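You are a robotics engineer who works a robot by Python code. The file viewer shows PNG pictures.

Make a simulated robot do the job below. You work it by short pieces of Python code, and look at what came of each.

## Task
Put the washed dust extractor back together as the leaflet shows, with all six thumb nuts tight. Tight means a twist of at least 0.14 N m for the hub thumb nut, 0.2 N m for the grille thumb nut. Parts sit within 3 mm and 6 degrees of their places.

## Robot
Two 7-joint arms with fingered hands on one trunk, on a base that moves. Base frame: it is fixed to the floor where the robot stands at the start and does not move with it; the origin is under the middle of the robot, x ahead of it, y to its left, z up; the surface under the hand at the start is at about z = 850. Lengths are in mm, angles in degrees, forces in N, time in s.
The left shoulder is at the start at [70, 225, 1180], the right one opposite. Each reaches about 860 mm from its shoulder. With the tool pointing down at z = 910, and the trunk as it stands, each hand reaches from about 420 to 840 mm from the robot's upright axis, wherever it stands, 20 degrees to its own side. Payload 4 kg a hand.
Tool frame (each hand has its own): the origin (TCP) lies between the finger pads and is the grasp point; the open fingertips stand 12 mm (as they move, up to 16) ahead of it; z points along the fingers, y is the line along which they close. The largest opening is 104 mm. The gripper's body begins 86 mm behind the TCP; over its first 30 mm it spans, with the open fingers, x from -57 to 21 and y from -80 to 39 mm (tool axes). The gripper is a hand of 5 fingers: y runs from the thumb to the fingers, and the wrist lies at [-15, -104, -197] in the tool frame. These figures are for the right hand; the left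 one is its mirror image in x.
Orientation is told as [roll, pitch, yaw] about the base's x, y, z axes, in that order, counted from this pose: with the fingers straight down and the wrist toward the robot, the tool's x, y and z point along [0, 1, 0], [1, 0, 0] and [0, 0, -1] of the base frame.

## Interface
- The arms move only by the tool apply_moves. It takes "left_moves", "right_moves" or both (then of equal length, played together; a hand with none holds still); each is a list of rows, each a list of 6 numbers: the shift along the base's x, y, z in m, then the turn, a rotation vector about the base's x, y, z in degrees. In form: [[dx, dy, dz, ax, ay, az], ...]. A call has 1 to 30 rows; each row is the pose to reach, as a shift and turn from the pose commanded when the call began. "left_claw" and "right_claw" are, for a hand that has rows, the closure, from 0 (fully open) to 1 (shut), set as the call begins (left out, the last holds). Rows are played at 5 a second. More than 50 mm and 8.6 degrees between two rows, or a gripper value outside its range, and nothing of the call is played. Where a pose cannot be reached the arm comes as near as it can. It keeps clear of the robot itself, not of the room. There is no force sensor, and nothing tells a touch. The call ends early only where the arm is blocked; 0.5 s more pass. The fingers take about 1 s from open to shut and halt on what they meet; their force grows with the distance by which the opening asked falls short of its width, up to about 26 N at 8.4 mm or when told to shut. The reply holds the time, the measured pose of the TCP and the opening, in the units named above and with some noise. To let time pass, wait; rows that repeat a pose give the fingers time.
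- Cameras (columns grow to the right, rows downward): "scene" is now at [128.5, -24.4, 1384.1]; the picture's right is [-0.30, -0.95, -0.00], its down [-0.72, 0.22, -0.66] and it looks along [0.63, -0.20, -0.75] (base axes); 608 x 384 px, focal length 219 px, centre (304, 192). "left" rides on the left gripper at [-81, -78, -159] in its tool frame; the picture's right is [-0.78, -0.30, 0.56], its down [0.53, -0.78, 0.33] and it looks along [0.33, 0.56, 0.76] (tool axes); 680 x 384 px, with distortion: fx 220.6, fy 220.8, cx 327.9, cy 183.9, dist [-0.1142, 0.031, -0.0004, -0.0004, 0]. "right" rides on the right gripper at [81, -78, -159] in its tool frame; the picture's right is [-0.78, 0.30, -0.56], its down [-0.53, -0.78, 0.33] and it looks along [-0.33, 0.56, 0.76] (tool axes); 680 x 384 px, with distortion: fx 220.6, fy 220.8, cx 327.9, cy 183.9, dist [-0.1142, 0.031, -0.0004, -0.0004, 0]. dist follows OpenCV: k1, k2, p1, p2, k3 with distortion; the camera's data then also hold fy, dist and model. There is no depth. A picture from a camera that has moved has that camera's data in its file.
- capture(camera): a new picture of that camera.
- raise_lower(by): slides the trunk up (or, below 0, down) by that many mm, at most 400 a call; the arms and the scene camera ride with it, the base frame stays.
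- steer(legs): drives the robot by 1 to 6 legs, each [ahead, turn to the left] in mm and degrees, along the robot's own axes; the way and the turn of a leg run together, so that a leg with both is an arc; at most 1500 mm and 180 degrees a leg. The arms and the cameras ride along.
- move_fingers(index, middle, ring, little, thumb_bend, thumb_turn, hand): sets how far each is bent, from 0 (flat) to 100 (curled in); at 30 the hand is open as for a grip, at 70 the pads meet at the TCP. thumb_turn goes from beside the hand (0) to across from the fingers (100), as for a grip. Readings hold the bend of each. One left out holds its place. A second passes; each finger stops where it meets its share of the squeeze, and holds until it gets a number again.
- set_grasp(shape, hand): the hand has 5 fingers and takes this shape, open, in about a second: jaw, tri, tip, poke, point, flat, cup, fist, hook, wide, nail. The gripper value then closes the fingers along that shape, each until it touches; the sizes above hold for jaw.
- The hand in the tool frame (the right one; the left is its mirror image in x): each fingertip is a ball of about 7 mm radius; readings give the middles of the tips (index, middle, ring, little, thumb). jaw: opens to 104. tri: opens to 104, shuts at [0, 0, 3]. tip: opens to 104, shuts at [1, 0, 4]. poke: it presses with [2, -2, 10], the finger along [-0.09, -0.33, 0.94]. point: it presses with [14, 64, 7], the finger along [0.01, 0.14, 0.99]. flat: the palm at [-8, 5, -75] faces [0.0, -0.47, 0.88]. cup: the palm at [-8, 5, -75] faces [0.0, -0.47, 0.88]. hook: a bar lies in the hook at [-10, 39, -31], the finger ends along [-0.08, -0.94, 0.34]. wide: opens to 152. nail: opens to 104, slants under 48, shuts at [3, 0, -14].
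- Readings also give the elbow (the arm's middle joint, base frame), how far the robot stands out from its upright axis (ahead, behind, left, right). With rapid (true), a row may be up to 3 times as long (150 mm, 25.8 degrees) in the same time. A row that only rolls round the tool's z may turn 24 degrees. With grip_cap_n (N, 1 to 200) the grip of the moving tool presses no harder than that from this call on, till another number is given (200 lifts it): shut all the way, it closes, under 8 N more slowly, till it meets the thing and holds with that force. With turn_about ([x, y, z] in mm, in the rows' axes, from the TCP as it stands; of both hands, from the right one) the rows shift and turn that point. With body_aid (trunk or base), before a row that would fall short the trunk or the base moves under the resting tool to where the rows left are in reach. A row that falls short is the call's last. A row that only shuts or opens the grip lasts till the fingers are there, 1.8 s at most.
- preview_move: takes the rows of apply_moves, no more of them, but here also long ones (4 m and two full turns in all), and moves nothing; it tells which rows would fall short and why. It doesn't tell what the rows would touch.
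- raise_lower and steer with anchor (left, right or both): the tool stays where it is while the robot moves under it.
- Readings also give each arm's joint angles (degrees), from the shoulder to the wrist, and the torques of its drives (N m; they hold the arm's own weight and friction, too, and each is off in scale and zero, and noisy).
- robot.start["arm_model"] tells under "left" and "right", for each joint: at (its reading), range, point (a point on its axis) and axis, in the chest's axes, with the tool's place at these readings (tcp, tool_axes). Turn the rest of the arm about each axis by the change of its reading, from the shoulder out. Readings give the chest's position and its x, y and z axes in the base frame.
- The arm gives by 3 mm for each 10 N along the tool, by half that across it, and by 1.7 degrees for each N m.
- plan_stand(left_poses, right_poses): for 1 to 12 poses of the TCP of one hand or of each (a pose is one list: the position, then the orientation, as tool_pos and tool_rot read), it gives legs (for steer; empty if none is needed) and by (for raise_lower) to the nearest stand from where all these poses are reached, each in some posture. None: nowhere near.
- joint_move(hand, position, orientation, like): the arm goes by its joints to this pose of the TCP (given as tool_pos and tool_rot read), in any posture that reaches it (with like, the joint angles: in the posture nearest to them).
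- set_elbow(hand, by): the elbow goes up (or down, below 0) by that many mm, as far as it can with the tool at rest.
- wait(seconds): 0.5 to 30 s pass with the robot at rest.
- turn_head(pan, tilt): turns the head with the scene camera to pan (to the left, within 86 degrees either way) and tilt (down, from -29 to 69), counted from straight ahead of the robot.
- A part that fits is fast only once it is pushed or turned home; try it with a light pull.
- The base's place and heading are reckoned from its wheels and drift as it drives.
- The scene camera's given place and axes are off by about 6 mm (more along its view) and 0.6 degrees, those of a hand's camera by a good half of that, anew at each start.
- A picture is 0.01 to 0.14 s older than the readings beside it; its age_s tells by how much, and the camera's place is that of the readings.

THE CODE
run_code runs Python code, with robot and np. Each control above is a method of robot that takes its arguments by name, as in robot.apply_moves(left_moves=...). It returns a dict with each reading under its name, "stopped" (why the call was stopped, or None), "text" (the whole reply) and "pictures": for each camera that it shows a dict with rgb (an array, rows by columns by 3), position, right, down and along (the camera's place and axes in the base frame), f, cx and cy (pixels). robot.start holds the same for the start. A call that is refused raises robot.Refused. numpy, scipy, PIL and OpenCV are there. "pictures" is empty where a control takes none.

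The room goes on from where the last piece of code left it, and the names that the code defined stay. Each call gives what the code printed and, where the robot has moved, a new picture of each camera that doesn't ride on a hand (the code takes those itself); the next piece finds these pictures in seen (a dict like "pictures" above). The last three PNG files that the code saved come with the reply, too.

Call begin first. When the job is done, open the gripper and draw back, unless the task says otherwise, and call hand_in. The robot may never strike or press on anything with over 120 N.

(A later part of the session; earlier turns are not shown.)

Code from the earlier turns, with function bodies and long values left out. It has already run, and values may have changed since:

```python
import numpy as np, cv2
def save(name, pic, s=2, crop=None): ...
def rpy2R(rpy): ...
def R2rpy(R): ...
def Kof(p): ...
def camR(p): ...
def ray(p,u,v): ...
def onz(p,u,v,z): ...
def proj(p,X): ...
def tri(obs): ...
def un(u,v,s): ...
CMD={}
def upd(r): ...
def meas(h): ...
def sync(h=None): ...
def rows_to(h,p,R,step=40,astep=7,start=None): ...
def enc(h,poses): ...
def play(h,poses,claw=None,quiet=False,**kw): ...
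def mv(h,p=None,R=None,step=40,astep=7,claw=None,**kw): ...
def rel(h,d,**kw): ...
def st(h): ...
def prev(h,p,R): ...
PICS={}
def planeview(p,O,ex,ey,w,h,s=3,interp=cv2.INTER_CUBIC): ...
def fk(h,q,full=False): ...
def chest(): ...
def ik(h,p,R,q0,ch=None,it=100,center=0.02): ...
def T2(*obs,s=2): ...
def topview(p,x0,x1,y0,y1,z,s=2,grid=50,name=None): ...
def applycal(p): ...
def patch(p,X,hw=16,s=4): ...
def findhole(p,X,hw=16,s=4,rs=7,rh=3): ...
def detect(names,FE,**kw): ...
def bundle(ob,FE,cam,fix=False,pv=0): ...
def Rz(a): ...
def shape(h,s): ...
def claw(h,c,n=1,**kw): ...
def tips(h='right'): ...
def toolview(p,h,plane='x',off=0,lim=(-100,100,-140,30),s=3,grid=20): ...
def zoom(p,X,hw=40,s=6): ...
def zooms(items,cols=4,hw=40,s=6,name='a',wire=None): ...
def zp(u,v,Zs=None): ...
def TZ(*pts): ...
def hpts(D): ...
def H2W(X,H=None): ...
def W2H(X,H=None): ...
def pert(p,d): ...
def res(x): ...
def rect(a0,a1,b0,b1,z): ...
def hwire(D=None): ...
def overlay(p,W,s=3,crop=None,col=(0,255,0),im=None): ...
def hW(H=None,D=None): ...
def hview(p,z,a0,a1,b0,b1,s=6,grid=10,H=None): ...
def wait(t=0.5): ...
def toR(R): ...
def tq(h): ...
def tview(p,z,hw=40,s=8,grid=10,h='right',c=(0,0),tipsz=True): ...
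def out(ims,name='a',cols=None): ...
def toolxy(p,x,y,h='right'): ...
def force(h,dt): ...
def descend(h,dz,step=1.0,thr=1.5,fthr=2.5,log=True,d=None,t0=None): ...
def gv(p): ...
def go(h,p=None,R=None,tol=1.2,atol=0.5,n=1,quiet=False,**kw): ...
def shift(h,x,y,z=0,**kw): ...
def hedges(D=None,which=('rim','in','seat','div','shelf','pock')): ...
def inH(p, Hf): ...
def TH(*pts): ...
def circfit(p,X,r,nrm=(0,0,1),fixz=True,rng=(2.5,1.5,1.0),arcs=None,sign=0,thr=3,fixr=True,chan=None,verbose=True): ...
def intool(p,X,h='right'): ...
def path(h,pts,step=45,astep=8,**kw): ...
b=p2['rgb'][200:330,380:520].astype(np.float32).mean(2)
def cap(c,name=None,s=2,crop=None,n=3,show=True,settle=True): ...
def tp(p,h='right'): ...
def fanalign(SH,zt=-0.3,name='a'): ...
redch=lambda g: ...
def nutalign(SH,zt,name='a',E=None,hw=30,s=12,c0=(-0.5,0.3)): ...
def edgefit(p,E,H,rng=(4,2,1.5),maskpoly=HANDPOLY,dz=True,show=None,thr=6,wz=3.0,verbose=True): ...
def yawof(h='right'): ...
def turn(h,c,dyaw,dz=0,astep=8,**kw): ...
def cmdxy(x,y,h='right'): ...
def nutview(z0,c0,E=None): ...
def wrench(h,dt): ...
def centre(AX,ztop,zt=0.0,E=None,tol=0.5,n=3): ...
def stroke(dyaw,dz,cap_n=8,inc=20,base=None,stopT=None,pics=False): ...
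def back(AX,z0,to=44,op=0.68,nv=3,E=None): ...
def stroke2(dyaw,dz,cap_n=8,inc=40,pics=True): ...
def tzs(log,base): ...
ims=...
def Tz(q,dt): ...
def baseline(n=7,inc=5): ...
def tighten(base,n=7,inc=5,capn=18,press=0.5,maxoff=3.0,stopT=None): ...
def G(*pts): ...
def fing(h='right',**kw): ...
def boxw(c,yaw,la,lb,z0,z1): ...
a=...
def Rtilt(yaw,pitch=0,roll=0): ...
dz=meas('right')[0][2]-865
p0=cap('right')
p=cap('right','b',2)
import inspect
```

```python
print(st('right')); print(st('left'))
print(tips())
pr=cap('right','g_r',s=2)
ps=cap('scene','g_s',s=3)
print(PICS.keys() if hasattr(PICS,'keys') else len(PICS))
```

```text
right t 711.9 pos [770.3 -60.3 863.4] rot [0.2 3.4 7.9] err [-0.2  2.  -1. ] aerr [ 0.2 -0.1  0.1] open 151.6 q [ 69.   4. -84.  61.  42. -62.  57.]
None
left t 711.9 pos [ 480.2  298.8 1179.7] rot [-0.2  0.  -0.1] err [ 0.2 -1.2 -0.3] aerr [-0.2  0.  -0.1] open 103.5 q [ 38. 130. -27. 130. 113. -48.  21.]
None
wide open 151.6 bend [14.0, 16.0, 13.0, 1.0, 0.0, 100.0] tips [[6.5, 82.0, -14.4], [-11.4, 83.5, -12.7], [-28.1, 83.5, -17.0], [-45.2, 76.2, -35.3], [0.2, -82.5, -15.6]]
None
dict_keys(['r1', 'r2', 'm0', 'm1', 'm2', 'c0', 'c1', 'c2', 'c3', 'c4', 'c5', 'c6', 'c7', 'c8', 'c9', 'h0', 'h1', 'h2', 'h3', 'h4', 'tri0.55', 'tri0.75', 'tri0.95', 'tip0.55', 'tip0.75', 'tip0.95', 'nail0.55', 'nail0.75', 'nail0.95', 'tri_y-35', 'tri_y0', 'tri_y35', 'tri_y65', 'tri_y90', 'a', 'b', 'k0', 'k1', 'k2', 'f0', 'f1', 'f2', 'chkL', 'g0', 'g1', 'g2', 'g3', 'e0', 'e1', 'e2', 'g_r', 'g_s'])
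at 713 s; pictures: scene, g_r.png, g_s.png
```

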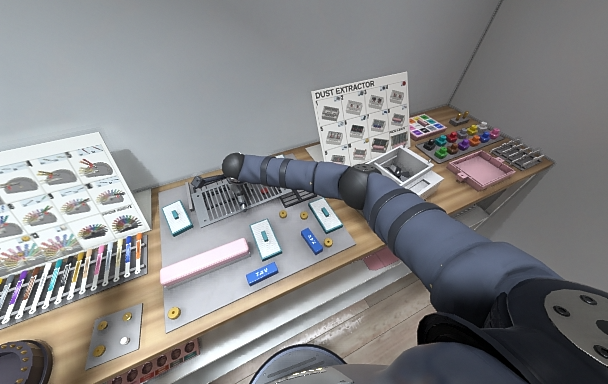

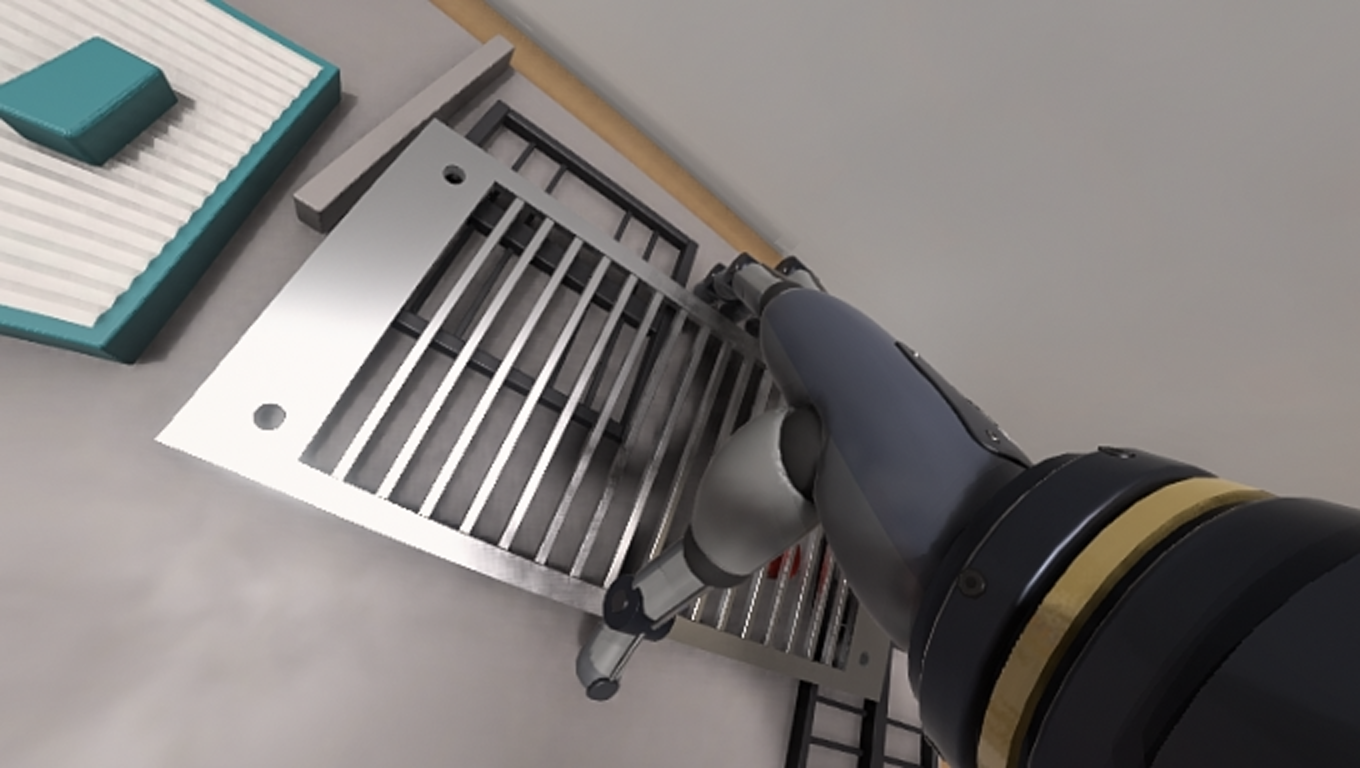

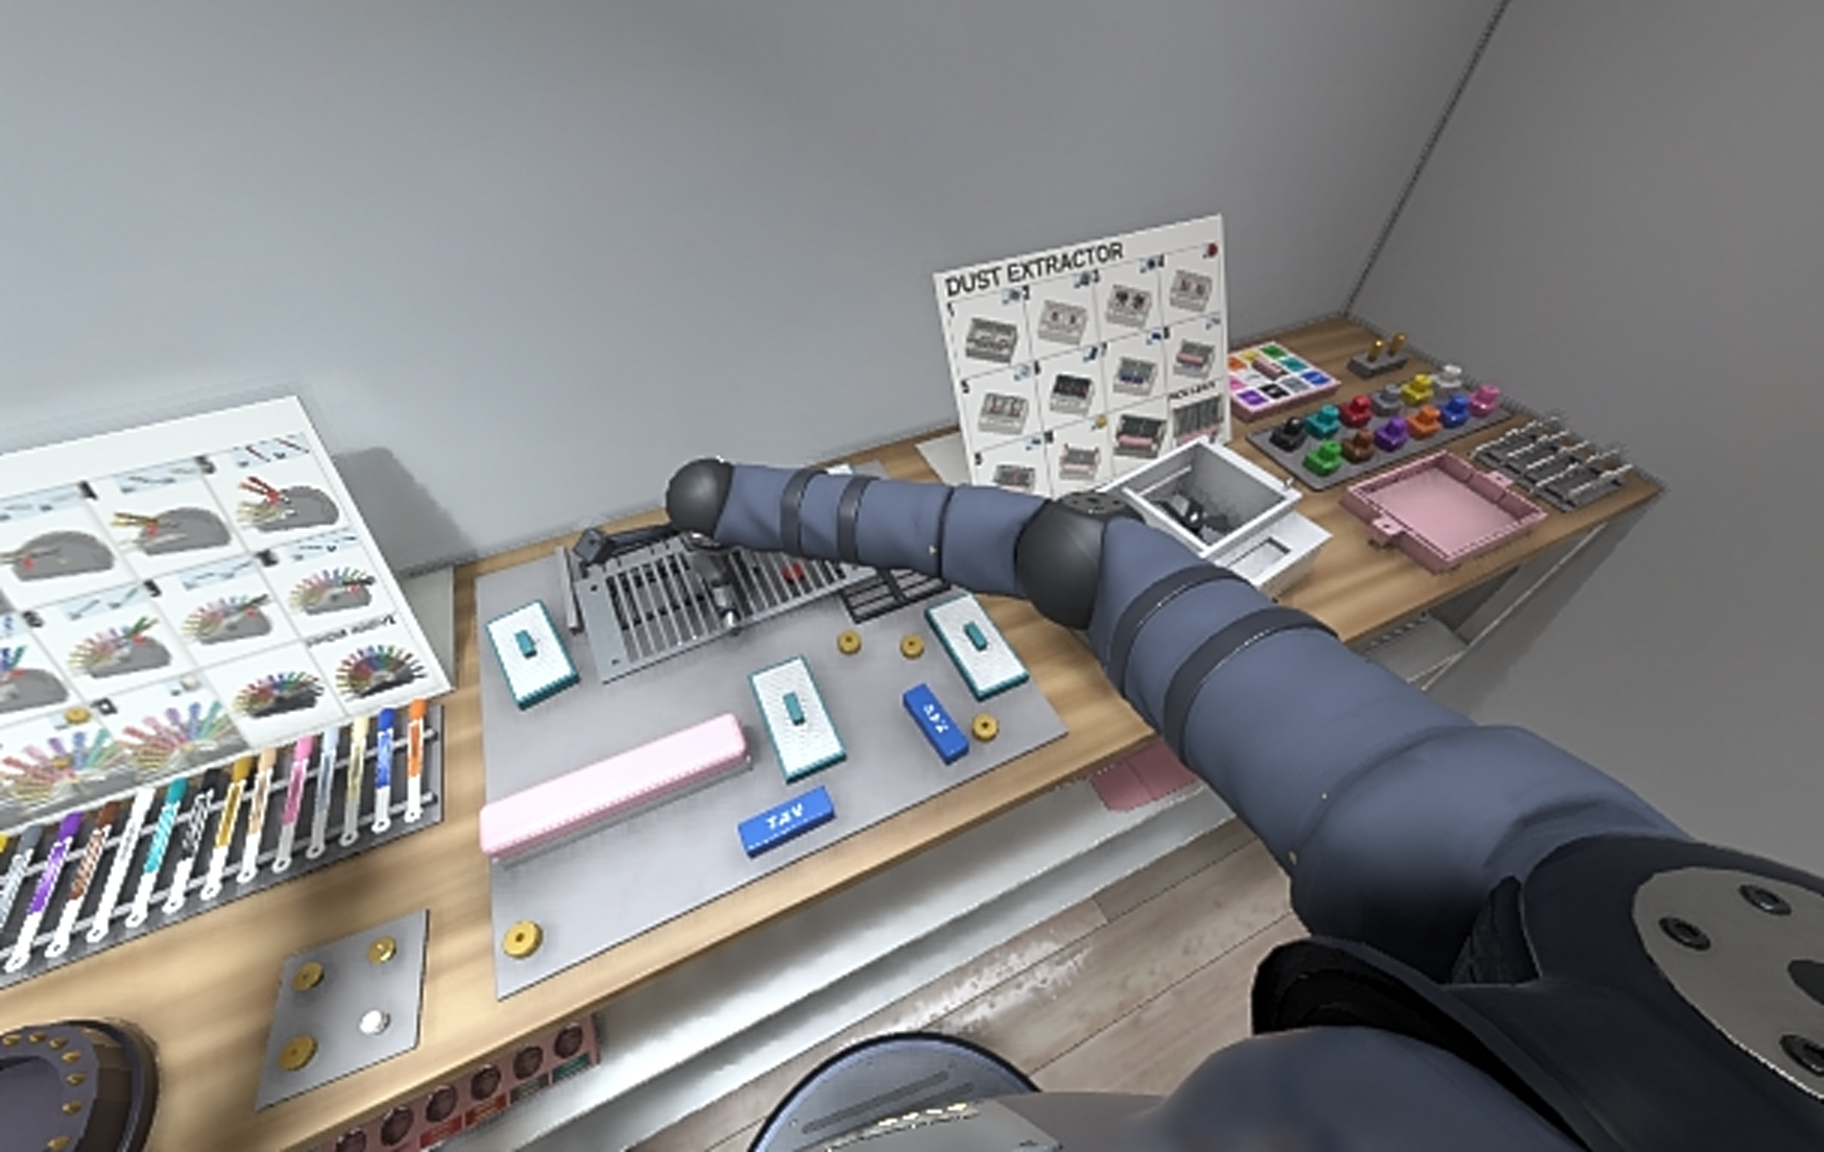

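```python
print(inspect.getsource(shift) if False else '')
sync('right') if len(inspect.signature(sync).parameters)==1 else None
shift('right',0,7,0)
st('right')
p2=cap('right','g_r2',s=2,show=False)
a=tview(pr,872,hw=170,s=2.8,grid=20)
b=tview(p2,872,hw=170,s=2.8,grid=20)
out([a,b],'a')
```

```text
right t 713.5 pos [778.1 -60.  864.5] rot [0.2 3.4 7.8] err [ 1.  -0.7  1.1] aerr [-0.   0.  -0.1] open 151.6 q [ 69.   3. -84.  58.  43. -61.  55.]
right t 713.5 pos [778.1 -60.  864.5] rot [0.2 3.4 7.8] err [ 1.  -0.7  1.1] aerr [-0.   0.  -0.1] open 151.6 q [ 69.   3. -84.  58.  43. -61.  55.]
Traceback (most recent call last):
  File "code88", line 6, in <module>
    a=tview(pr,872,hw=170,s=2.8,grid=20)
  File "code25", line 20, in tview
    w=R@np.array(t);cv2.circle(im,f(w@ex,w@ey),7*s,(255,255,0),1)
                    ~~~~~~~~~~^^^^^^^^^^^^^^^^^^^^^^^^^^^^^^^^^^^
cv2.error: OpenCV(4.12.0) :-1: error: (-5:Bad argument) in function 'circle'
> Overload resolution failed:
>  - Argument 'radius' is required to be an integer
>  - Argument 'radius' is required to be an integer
at 714 s; pictures: scene
```

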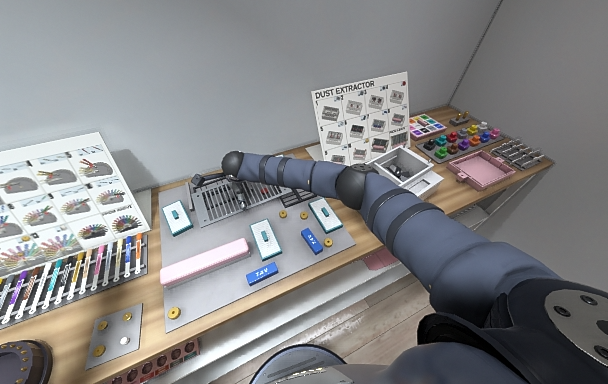

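```python
rel('right',[0,0,25])
p3=cap('right','g_r3',s=2,show=False)
rel('right',[0,0,45])
p4=cap('right','g_r4',s=2,show=False)
a=topview(pr,660,900,-260,130,872,s=2,grid=20)
b=topview(p2,660,900,-260,130,872,s=2,grid=20)
c=topview(p3,660,900,-260,130,872,s=2,grid=20)
d=topview(p4,660,900,-260,130,872,s=2,grid=20)
print(np.array(a).shape)
out([a,b,c,d],'a',cols=2)
```

```text
right t 714.7 pos [778.6 -57.7 890.3] rot [0.3 3.4 7.9] err [1.5 1.6 1.9] aerr [ 0.1  0.  -0. ] open 151.6 q [ 71.   4. -82.  60.  44. -64.  55.]
right t 716.0 pos [779.7 -59.4 935.7] rot [0.3 3.3 7.9] err [ 2.6 -0.1  2.3] aerr [ 0.1 -0.1 -0. ] open 151.6 q [ 75.   5. -81.  64.  47. -68.  54.]
(480, 780, 3)
at 716 s; pictures: scene, a.png
```

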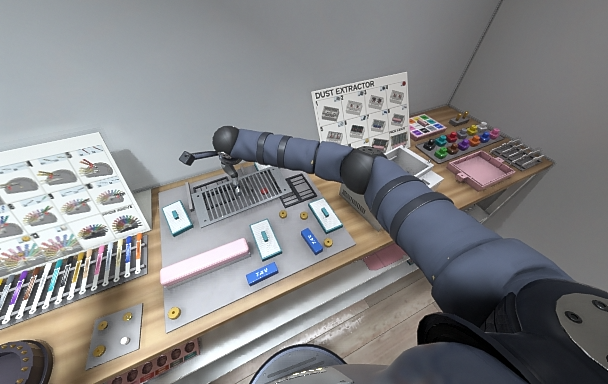

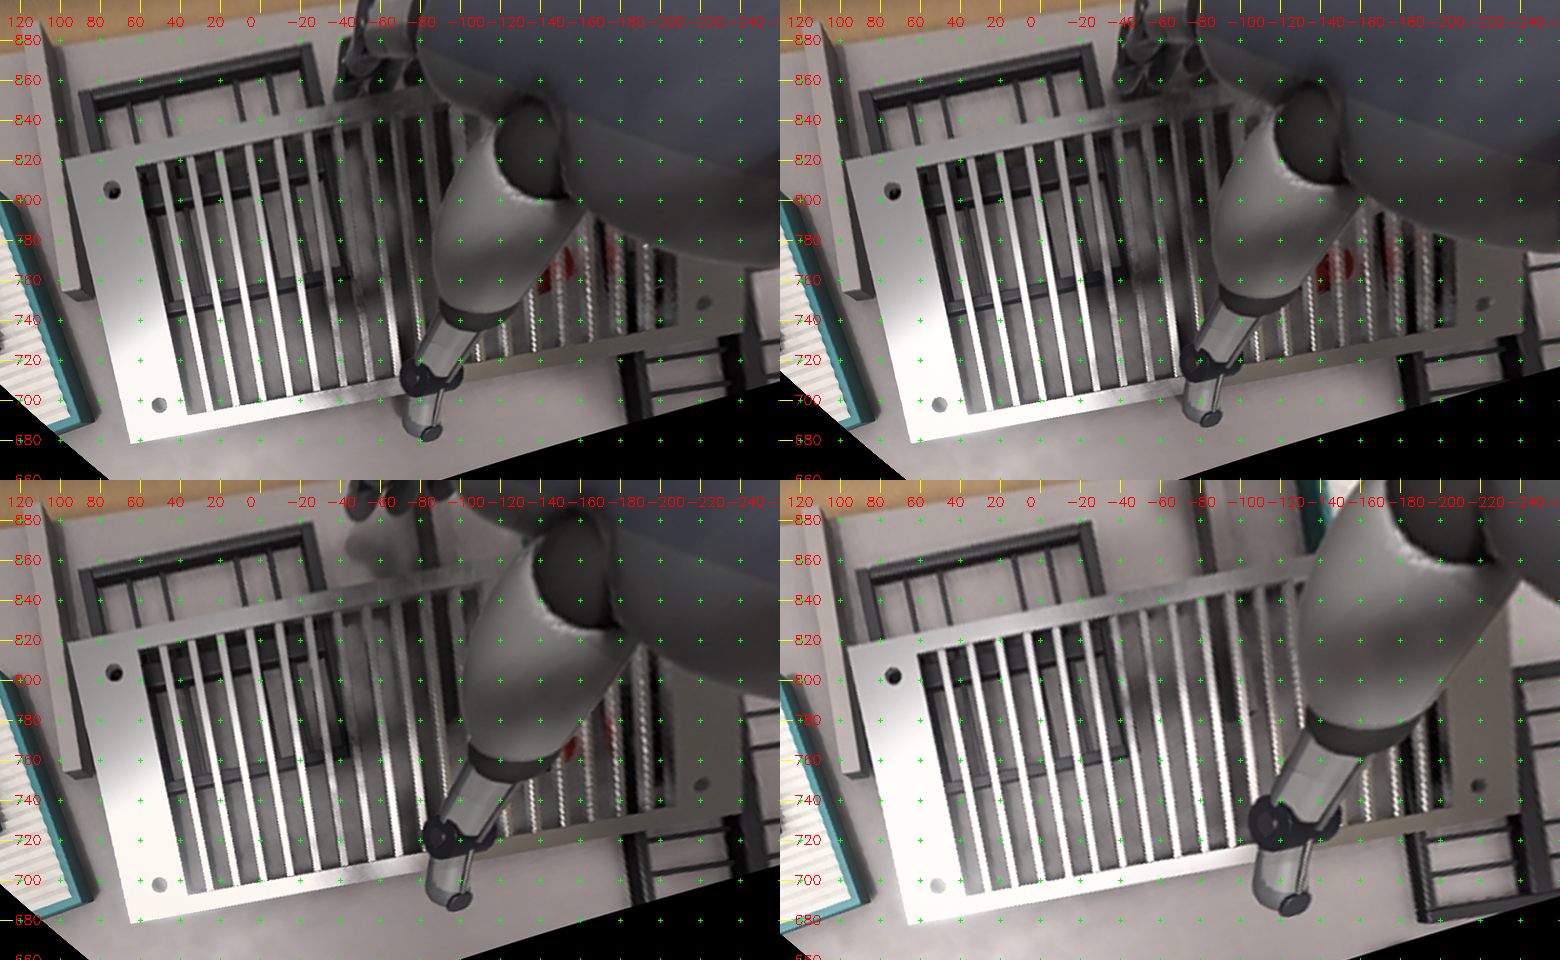

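```python
mv('right',[780,-60,960],Rtilt(8,0))
mv('right',[790,-200,960],Rtilt(8,0))
p5=cap('right','g_r5',s=2,show=True)
mv('right',[800,-260,950],Rtilt(8,0))
p6=cap('right','g_r6',s=2,show=True)
```

```text
right t 717.0 pos [781.4 -59.6 963.1] rot [0.3 0.  7.9] err [1.4 0.4 3.1] aerr [ 0.3  0.  -0.1] open 151.6 q [ 77.   7. -81.  68.  45. -70.  56.]
right t 718.4 pos [ 791.1 -198.9  961.5] rot [0.3 0.1 7.9] err [1.1 1.1 1.5] aerr [ 0.3  0.1 -0.1] open 151.6 q [ 76.  27. -79.  79.  50. -65.  48.]
right t 719.8 pos [ 801.8 -260.1  950.2] rot [0.4 0.1 7.9] err [ 1.8 -0.1  0.2] aerr [ 0.4  0.2 -0.1] open 151.6 q [ 74.  32. -78.  78.  53. -61.  41.]
at 720 s; pictures: scene, g_r5.png, g_r6.png
```

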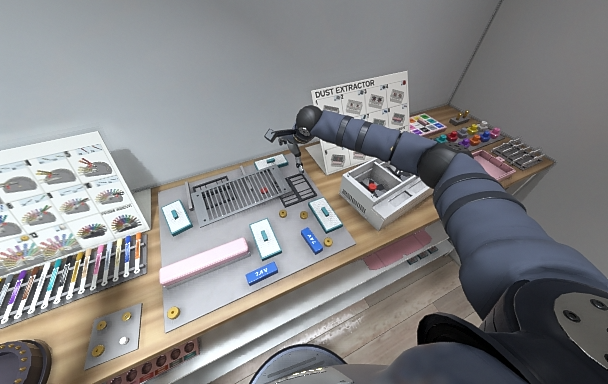

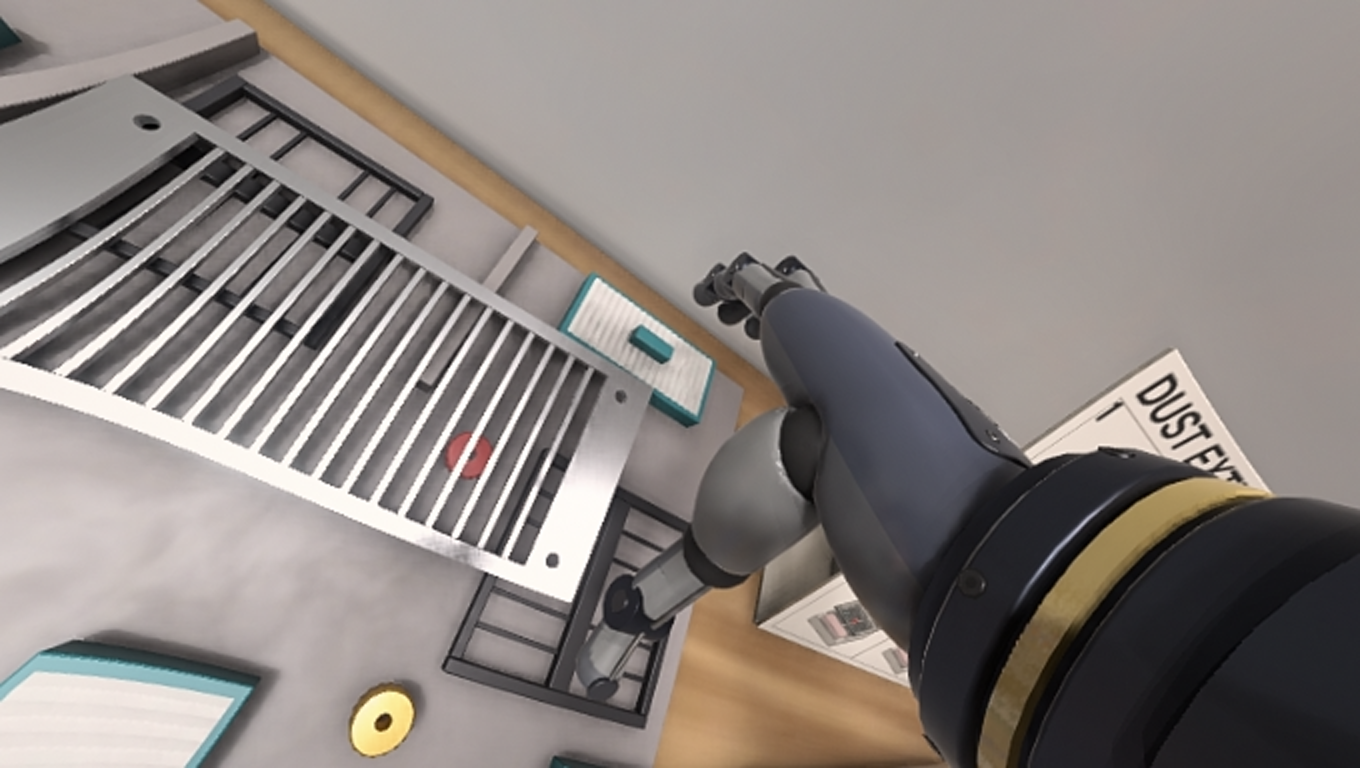

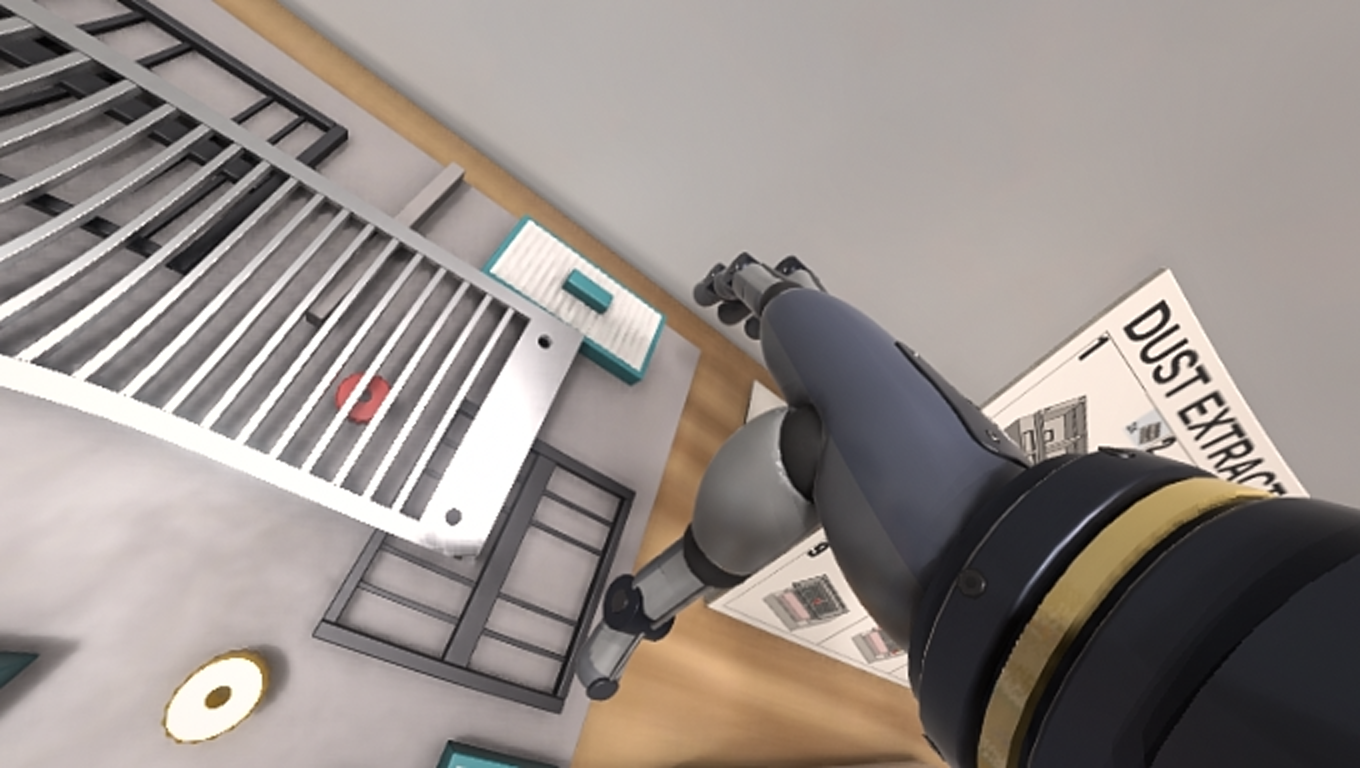

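```python
from scipy.optimize import least_squares
from scipy.spatial.transform import Rotation as Rot
def gpts(d):
    W,L,ha,hb,wa,wb=d
    return dict(cBL=(W,L),cFL=(-W,L),cBR=(W,-L),cFR=(-W,-L),hBL=(ha,hb),hFL=(-ha,hb),hBR=(ha,-hb),hFR=(-ha,-hb),iBL=(wa,wb),iFL=(-wa,wb),iBR=(wa,-wb),iFR=(-wa,-wb))
obs=[(pr,dict(cBL=(436,119),cFL=(155,439),hBL=(454,174),hFL=(269,416),iBL=(496,182),iFL=(300,460),hFR=(864,659),cFR=(880,703))),
     (p5,dict(hBL=(146,122),cBL=(130,75),iBL=(195,133),hBR=(621,397),hFR=(552,560),cBR=(653,388),cFR=(572,601),iBR=(608,377),iFR=(527,566))),
     (p6,dict(hBR=(544,341),hFR=(453,516),cBR=(583,334),iBR=(530,318),iFR=(418,522)))]
def gT(x):
    return Rot.from_euler('xyz',x[3:6],degrees=True).as_matrix(), np.array(x[:3])
def res(x):
    R,t=gT(x); G=gpts(x[6:12]); r=[]
    for p,o in obs:
        for k,uv in o.items():
            X=R@np.array([G[k][0],G[k][1],0])+t
            q=np.array(proj(p,X[None,:])).reshape(-1)[:2]
            r+=list(q-(np.array(uv)/2-0.25))
    r+=[(x[8]-52.7)*1,(x[9]-138.9)*1]
    return np.array(r)
s=least_squares(res,[770,-70,875,0,0,10,69.5,155,52.7,138.9,60,125],loss='soft_l1')
print(np.round(s.x,2)); print(np.round(s.fun,1))
GX=s.x.copy()
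R,t=gT(GX)
for k,v in gpts(GX[6:]).items(): print(k,np.round(R@np.array([v[0],v[1],0])+t,1))
```

```text
[772.4 -73.6 879.1  -1.4  -7.   10.5  68.3 154.9  51.6 136.6  59.1 123. ]
[-0.  -1.   0.3  0.2  0.1 -0.3 -0.5 -0.1  0.1 -0.5 -0.9  0.2  0.5  0.9 -0.3 -0.3  0.8  1.  -0.6  0.4  0.2  0.8 -0.2  0.5  0.3  0.3 -0.2  0.6 -1.2  0.5 -0.4  0.3 -1.3 -0.2  0.7 -0.2  0.5 -0.9  0.6
 -0.2  0.3 -0.1  0.6 -2.  -1.1 -2.3]
cBL [811.4  91.1 883.7]
cFL [678.   66.4 867. ]
cBR [ 866.8 -213.6  891.1]
cFR [ 733.4 -238.2  874.4]
hBL [798.3  70.1 882.1]
hFL [697.6  51.5 869.5]
hBR [ 847.2 -198.6  888.7]
hFR [ 746.5 -217.3  876. ]
iBL [808.1  58.1 883.3]
iFL [692.7  36.8 868.9]
iBR [ 852.2 -183.9  889.3]
iFR [ 736.7 -205.3  874.8]
at 720 s; pictures: none, as the robot has not moved
```

```python
def res2(x):
    r=res(x)[:-2]
    return np.r_[r,(x[8]-52.7)*20,(x[9]-138.9)*20]
s=least_squares(res2,GX)
print(np.round(s.x,2)); print(np.round(s.fun,1))
GX=s.x.copy()
R,t=gT(GX)
for k,v in gpts(GX[6:]).items(): print(k,np.round(R@np.array([v[0],v[1],0])+t,1))
def gwire(x,th=4):
    R,t=gT(x); W,L,ha,hb,wa,wb=x[6:12]; S=[]
    def seg(a,b,n=30): S.append(np.array([R@(np.array(a)+(np.array(b)-np.array(a))*u)+t for u in np.linspace(0,1,n)]))
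    for (w,l) in [(W,L),(wa,wb)]:
        c=[(w,l,0),(-w,l,0),(-w,-l,0),(w,-l,0)]
        for i in range(4): seg(c[i],c[(i+1)%4])
    for a in (ha,-ha):
        for b in (hb,-hb):
            S.append(np.array([R@np.array([a+3.75*np.cos(u),b+3.75*np.sin(u),0])+t for u in np.linspace(0,2*np.pi,16)]))
    return S
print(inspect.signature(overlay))
ims=[overlay(p,gwire(GX),s=2) for p in (p4,p3)]
out([np.array(i)[:,:980] for i in ims],'a',cols=2)
```

```text
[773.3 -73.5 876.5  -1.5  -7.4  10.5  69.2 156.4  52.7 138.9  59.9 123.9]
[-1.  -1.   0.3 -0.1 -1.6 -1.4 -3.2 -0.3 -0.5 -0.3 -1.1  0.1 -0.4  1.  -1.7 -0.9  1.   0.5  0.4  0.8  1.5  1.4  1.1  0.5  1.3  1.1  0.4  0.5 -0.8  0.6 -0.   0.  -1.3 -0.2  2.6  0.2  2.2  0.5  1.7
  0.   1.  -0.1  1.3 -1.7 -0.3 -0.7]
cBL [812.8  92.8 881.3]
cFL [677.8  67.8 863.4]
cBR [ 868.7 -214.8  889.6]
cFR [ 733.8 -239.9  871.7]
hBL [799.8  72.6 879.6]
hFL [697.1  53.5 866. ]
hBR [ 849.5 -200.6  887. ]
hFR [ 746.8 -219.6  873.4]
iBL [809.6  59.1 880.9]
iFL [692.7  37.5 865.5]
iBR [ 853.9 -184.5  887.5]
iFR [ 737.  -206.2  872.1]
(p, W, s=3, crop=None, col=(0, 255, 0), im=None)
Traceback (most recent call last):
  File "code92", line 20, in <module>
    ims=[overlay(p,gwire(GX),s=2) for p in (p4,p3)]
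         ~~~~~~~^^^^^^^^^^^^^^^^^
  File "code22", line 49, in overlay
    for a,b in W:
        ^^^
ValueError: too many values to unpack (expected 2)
at 720 s; pictures: none, as the robot has not moved
```

```python
import cv2
def crop(p,u0,v0,u1,v1,s):
    im=p['rgb'][v0:v1,u0:u1]
    return cv2.resize(im,None,fx=s,fy=s,interpolation=cv2.INTER_CUBIC)
ims=[crop(PICS[k],290,130,400,270,5) for k in ['nail0.55','nail0.75','nail0.95','tri0.55','tri0.75','tri0.95']]
out(ims,'a',cols=3)
```

```text
at 720 s; pictures: a.png
```

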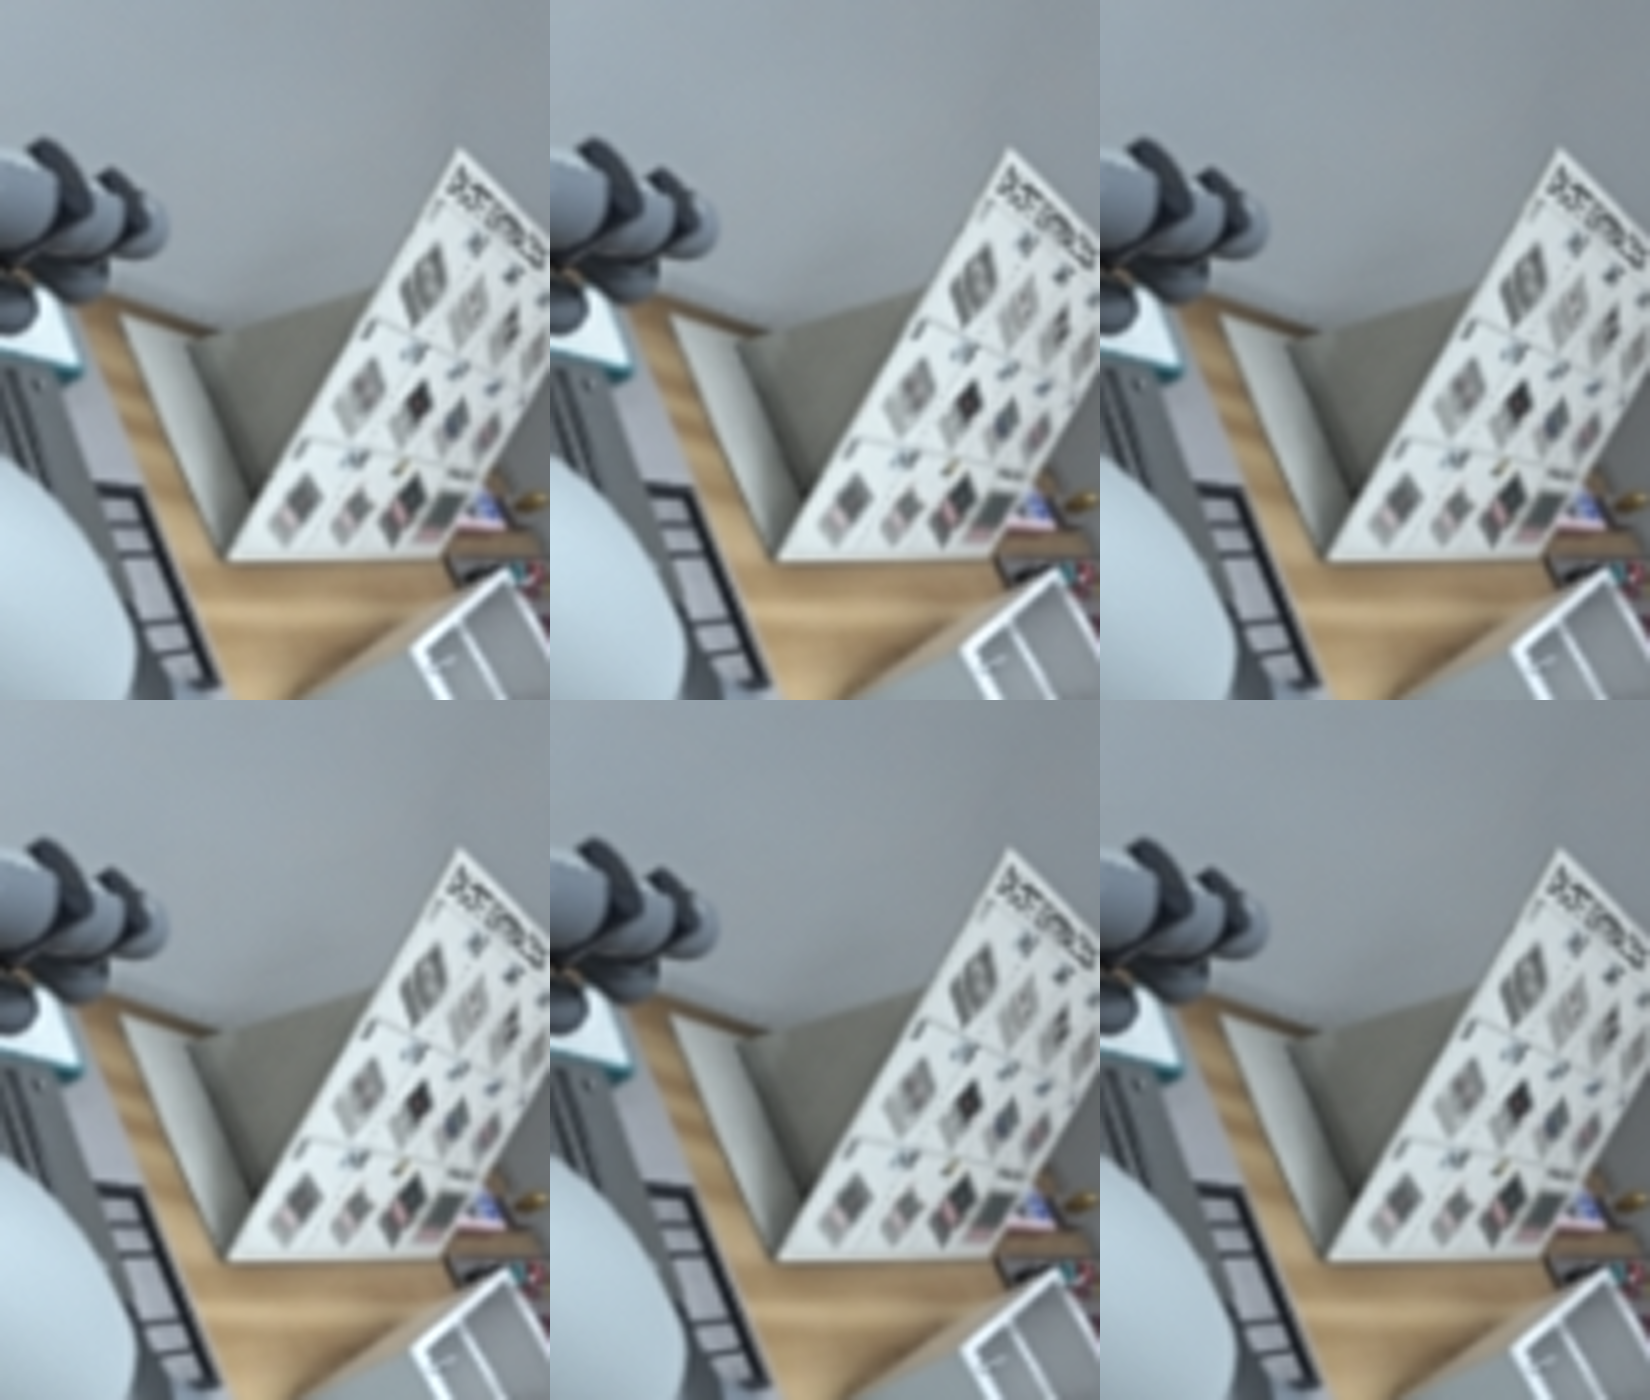

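```python
mv('right',[760,-200,1080],Rtilt(0,0))
mv('right',[600,-80,1130],Rtilt(0,0))
mv('left',[560,200,1100],[-60,0,0])
mv('left',[660,80,1049],[-90,0,0])
mv('left',[678,-60,1049],[-90,0,0])
pl=cap('left','sv0',s=2)
```

```text
right t 721.6 pos [ 761.  -199.8 1083.5] rot [0.1 0.1 0.1] err [1.  0.2 3.5] aerr [0.1 0.1 0.1] open 151.6 q [ 87.  28. -75.  88.  55. -83.  57.]
right t 723.3 pos [ 600.5  -79.9 1130.1] rot [ 0.1 -0.1 -0.1] err [0.5 0.1 0.1] aerr [ 0.1 -0.1 -0.1] open 151.6 q [  96.   16.  -77.  110.   62. -102.   87.]
left t 725.7 pos [ 559.   201.4 1098.3] rot [-59.8  -0.1   0.1] err [-1.   1.4 -1.7] aerr [ 0.2 -0.1  0.1] open 103.5 q [ 54. 100. -67. 116. 156. -31.  -5.]
left t 726.9 pos [ 587.9  165.8 1084.3] rot [-68.3   0.2   0. ] err [-72.1  85.8  35.3] aerr [21.7  0.2 -0. ] open 103.5 q [ 58.  92. -74. 114. 165. -27. -12.]
left t 728.4 pos [ 605.6   26.5 1086.1] rot [-68.3   0.1  -0.1] err [-72.4  86.5  37.1] aerr [21.7  0.1 -0.1] open 103.5 q [ 82.  75. -97. 124.  84.  -6.  72.]
at 729 s; pictures: scene, sv0.png
```

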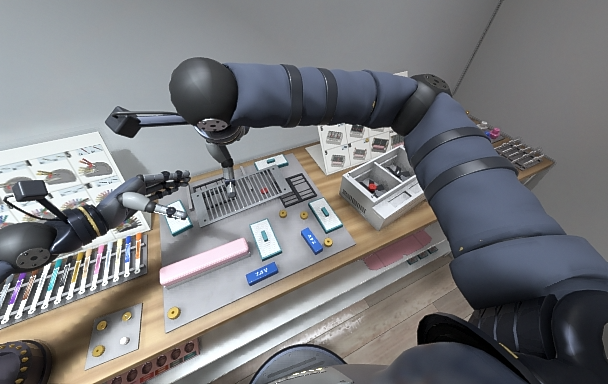

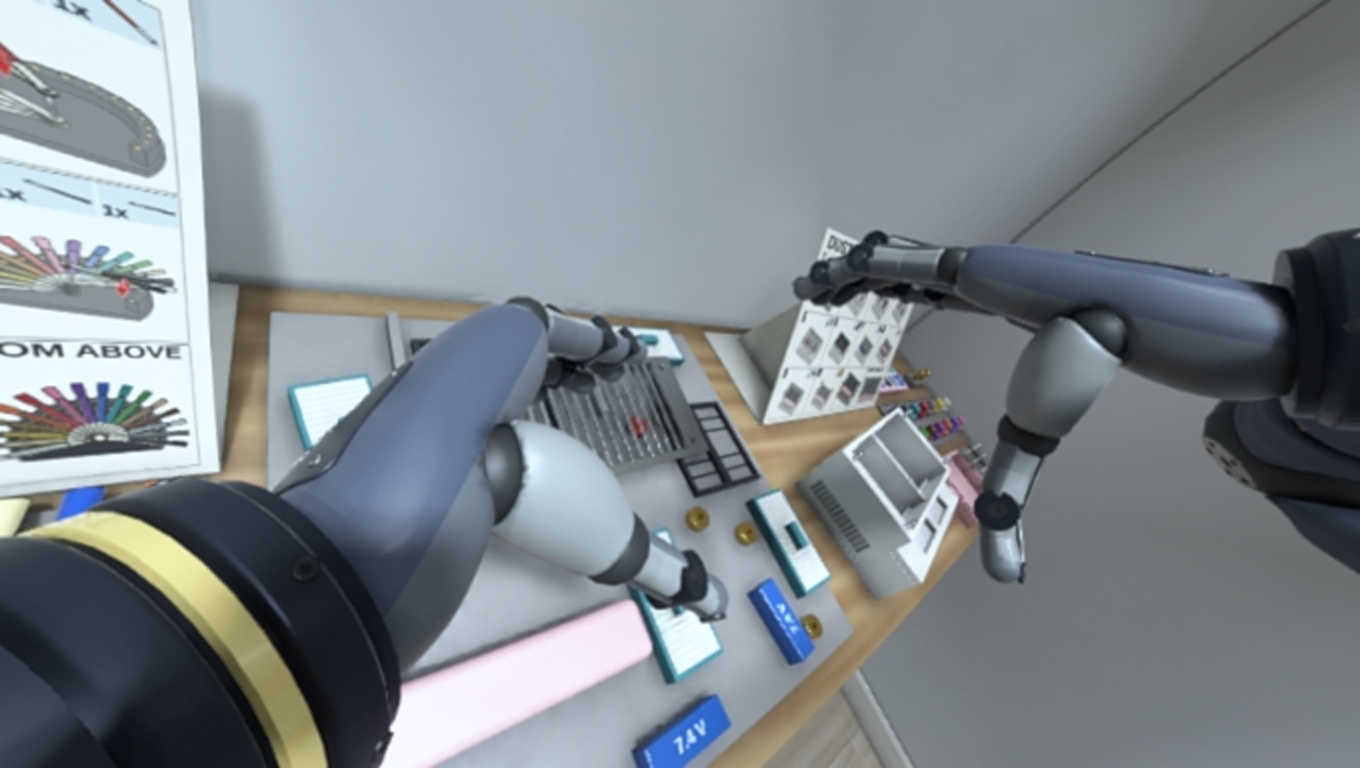

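```python
sync('left')
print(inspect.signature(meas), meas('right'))
def side(p,y0=-100,y1=100,z0=-70,z1=25,s=4,x=0,lab=''):
    P,R=meas('right')
    P=np.array(P); R=np.array(R)
    ys=np.arange(y0,y1,1/s); zs=np.arange(z0,z1,1/s)
    Y,Z=np.meshgrid(ys,zs)
    X=P+(np.stack([np.full(Y.size,x),Y.ravel(),Z.ravel()],1)@R.T)
    uv=np.array(proj(p,X)).reshape(-1,2).astype(np.float32)
    im=cv2.remap(p['rgb'],uv[:,0].reshape(Y.shape),uv[:,1].reshape(Y.shape),cv2.INTER_CUBIC)
    for y in range(y0,y1,10):
        for z in range(z0,z1,10): cv2.circle(im,(int((y-y0)*s),int((z-z0)*s)),1,(0,255,0),-1)
    cv2.putText(im,lab,(5,20),0,0.7,(255,0,0),2)
    return im
out([side(pl)],'a')
```

```text
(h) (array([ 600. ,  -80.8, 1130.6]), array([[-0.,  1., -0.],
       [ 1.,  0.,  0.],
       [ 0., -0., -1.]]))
at 729 s; pictures: a.png
```

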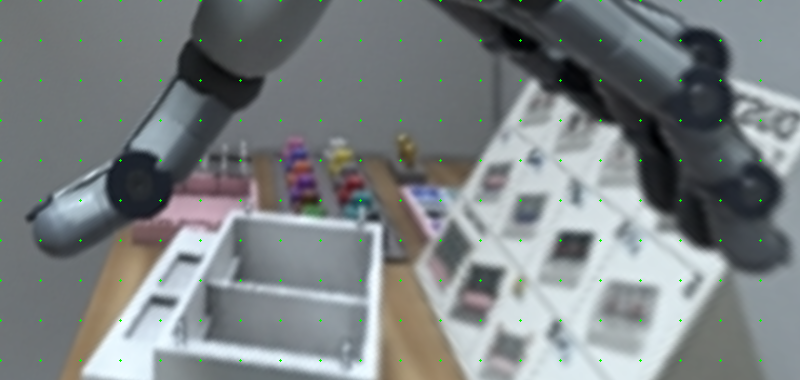

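```python
ims=[]
for c in [0.08,0.14,0.2,0.26]:
    claw('right',c,3); tips()
    ims.append(side(cap('left',show=False),lab='wide %.2f'%c,s=4))
claw('right',0.2,3)
for b in [15,10,5,0]:
    fing(index=b,middle=b+1,ring=max(b-1,0)); tips()
    ims.append(side(cap('left',show=False),y0=-90,y1=110,lab='thumb .2, fingers %d'%b,s=4))
out(ims,'a',cols=2)
```

```text
wide open 140.8 bend [19.0, 20.0, 18.0, 10.0, 0.0, 100.0] tips [[5.3, 77.2, -9.0], [-11.4, 77.0, -7.9], [-26.7, 77.6, -12.3], [-43.3, 70.6, -30.5], [-0.5, -78.2, -9.4]]
wide open 129.9 bend [22.0, 23.0, 21.0, 14.0, 0.0, 100.0] tips [[5.7, 72.2, -5.1], [-10.7, 71.7, -4.7], [-25.9, 73.0, -8.9], [-43.0, 69.3, -27.8], [0.8, -73.3, -5.8]]
wide open 122.3 bend [26.0, 25.0, 24.0, 19.0, 0.0, 99.0] tips [[6.4, 68.5, -3.0], [-11.0, 67.6, -0.8], [-27.3, 67.8, -4.7], [-43.2, 64.9, -24.7], [0.4, -68.2, -3.8]]
wide open 110.0 bend [29.0, 28.0, 28.0, 27.0, 23.0, 97.0] tips [[5.5, 63.0, 0.4], [-11.5, 62.5, 2.0], [-26.6, 64.4, -1.9], [-43.3, 60.8, -22.0], [0.4, -63.9, 0.3]]
fingers open 130.7 bend [16.0, 21.0, 17.0, 19.0, 4.0, 100.0] tips [[8.1, 76.0, -5.8], [-10.4, 73.8, -0.4], [-28.7, 76.7, -8.1], [-42.8, 64.9, -25.5], [-0.1, -69.0, -3.2]]
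fingers open 138.7 bend [10.0, 11.0, 9.0, 19.0, 12.0, 100.0] tips [[9.4, 84.8, -12.4], [-11.0, 89.8, -5.4], [-30.9, 87.5, -13.0], [-42.8, 64.9, -25.5], [-0.1, -69.0, -3.2]]
fingers open 135.2 bend [12.0, 6.0, 4.0, 19.0, 18.0, 100.0] tips [[10.2, 81.4, -10.0], [-11.7, 98.1, -12.6], [-32.5, 92.8, -18.3], [-42.8, 64.9, -25.5], [-0.1, -69.0, -3.2]]
fingers open 136.0 bend [12.0, 1.0, 0.0, 19.0, 21.0, 100.0] tips [[10.6, 82.4, -10.2], [-10.9, 105.3, -17.8], [-33.4, 97.9, -24.2], [-42.8, 64.9, -25.5], [-0.1, -69.0, -3.2]]
at 744 s; pictures: scene, a.png
```

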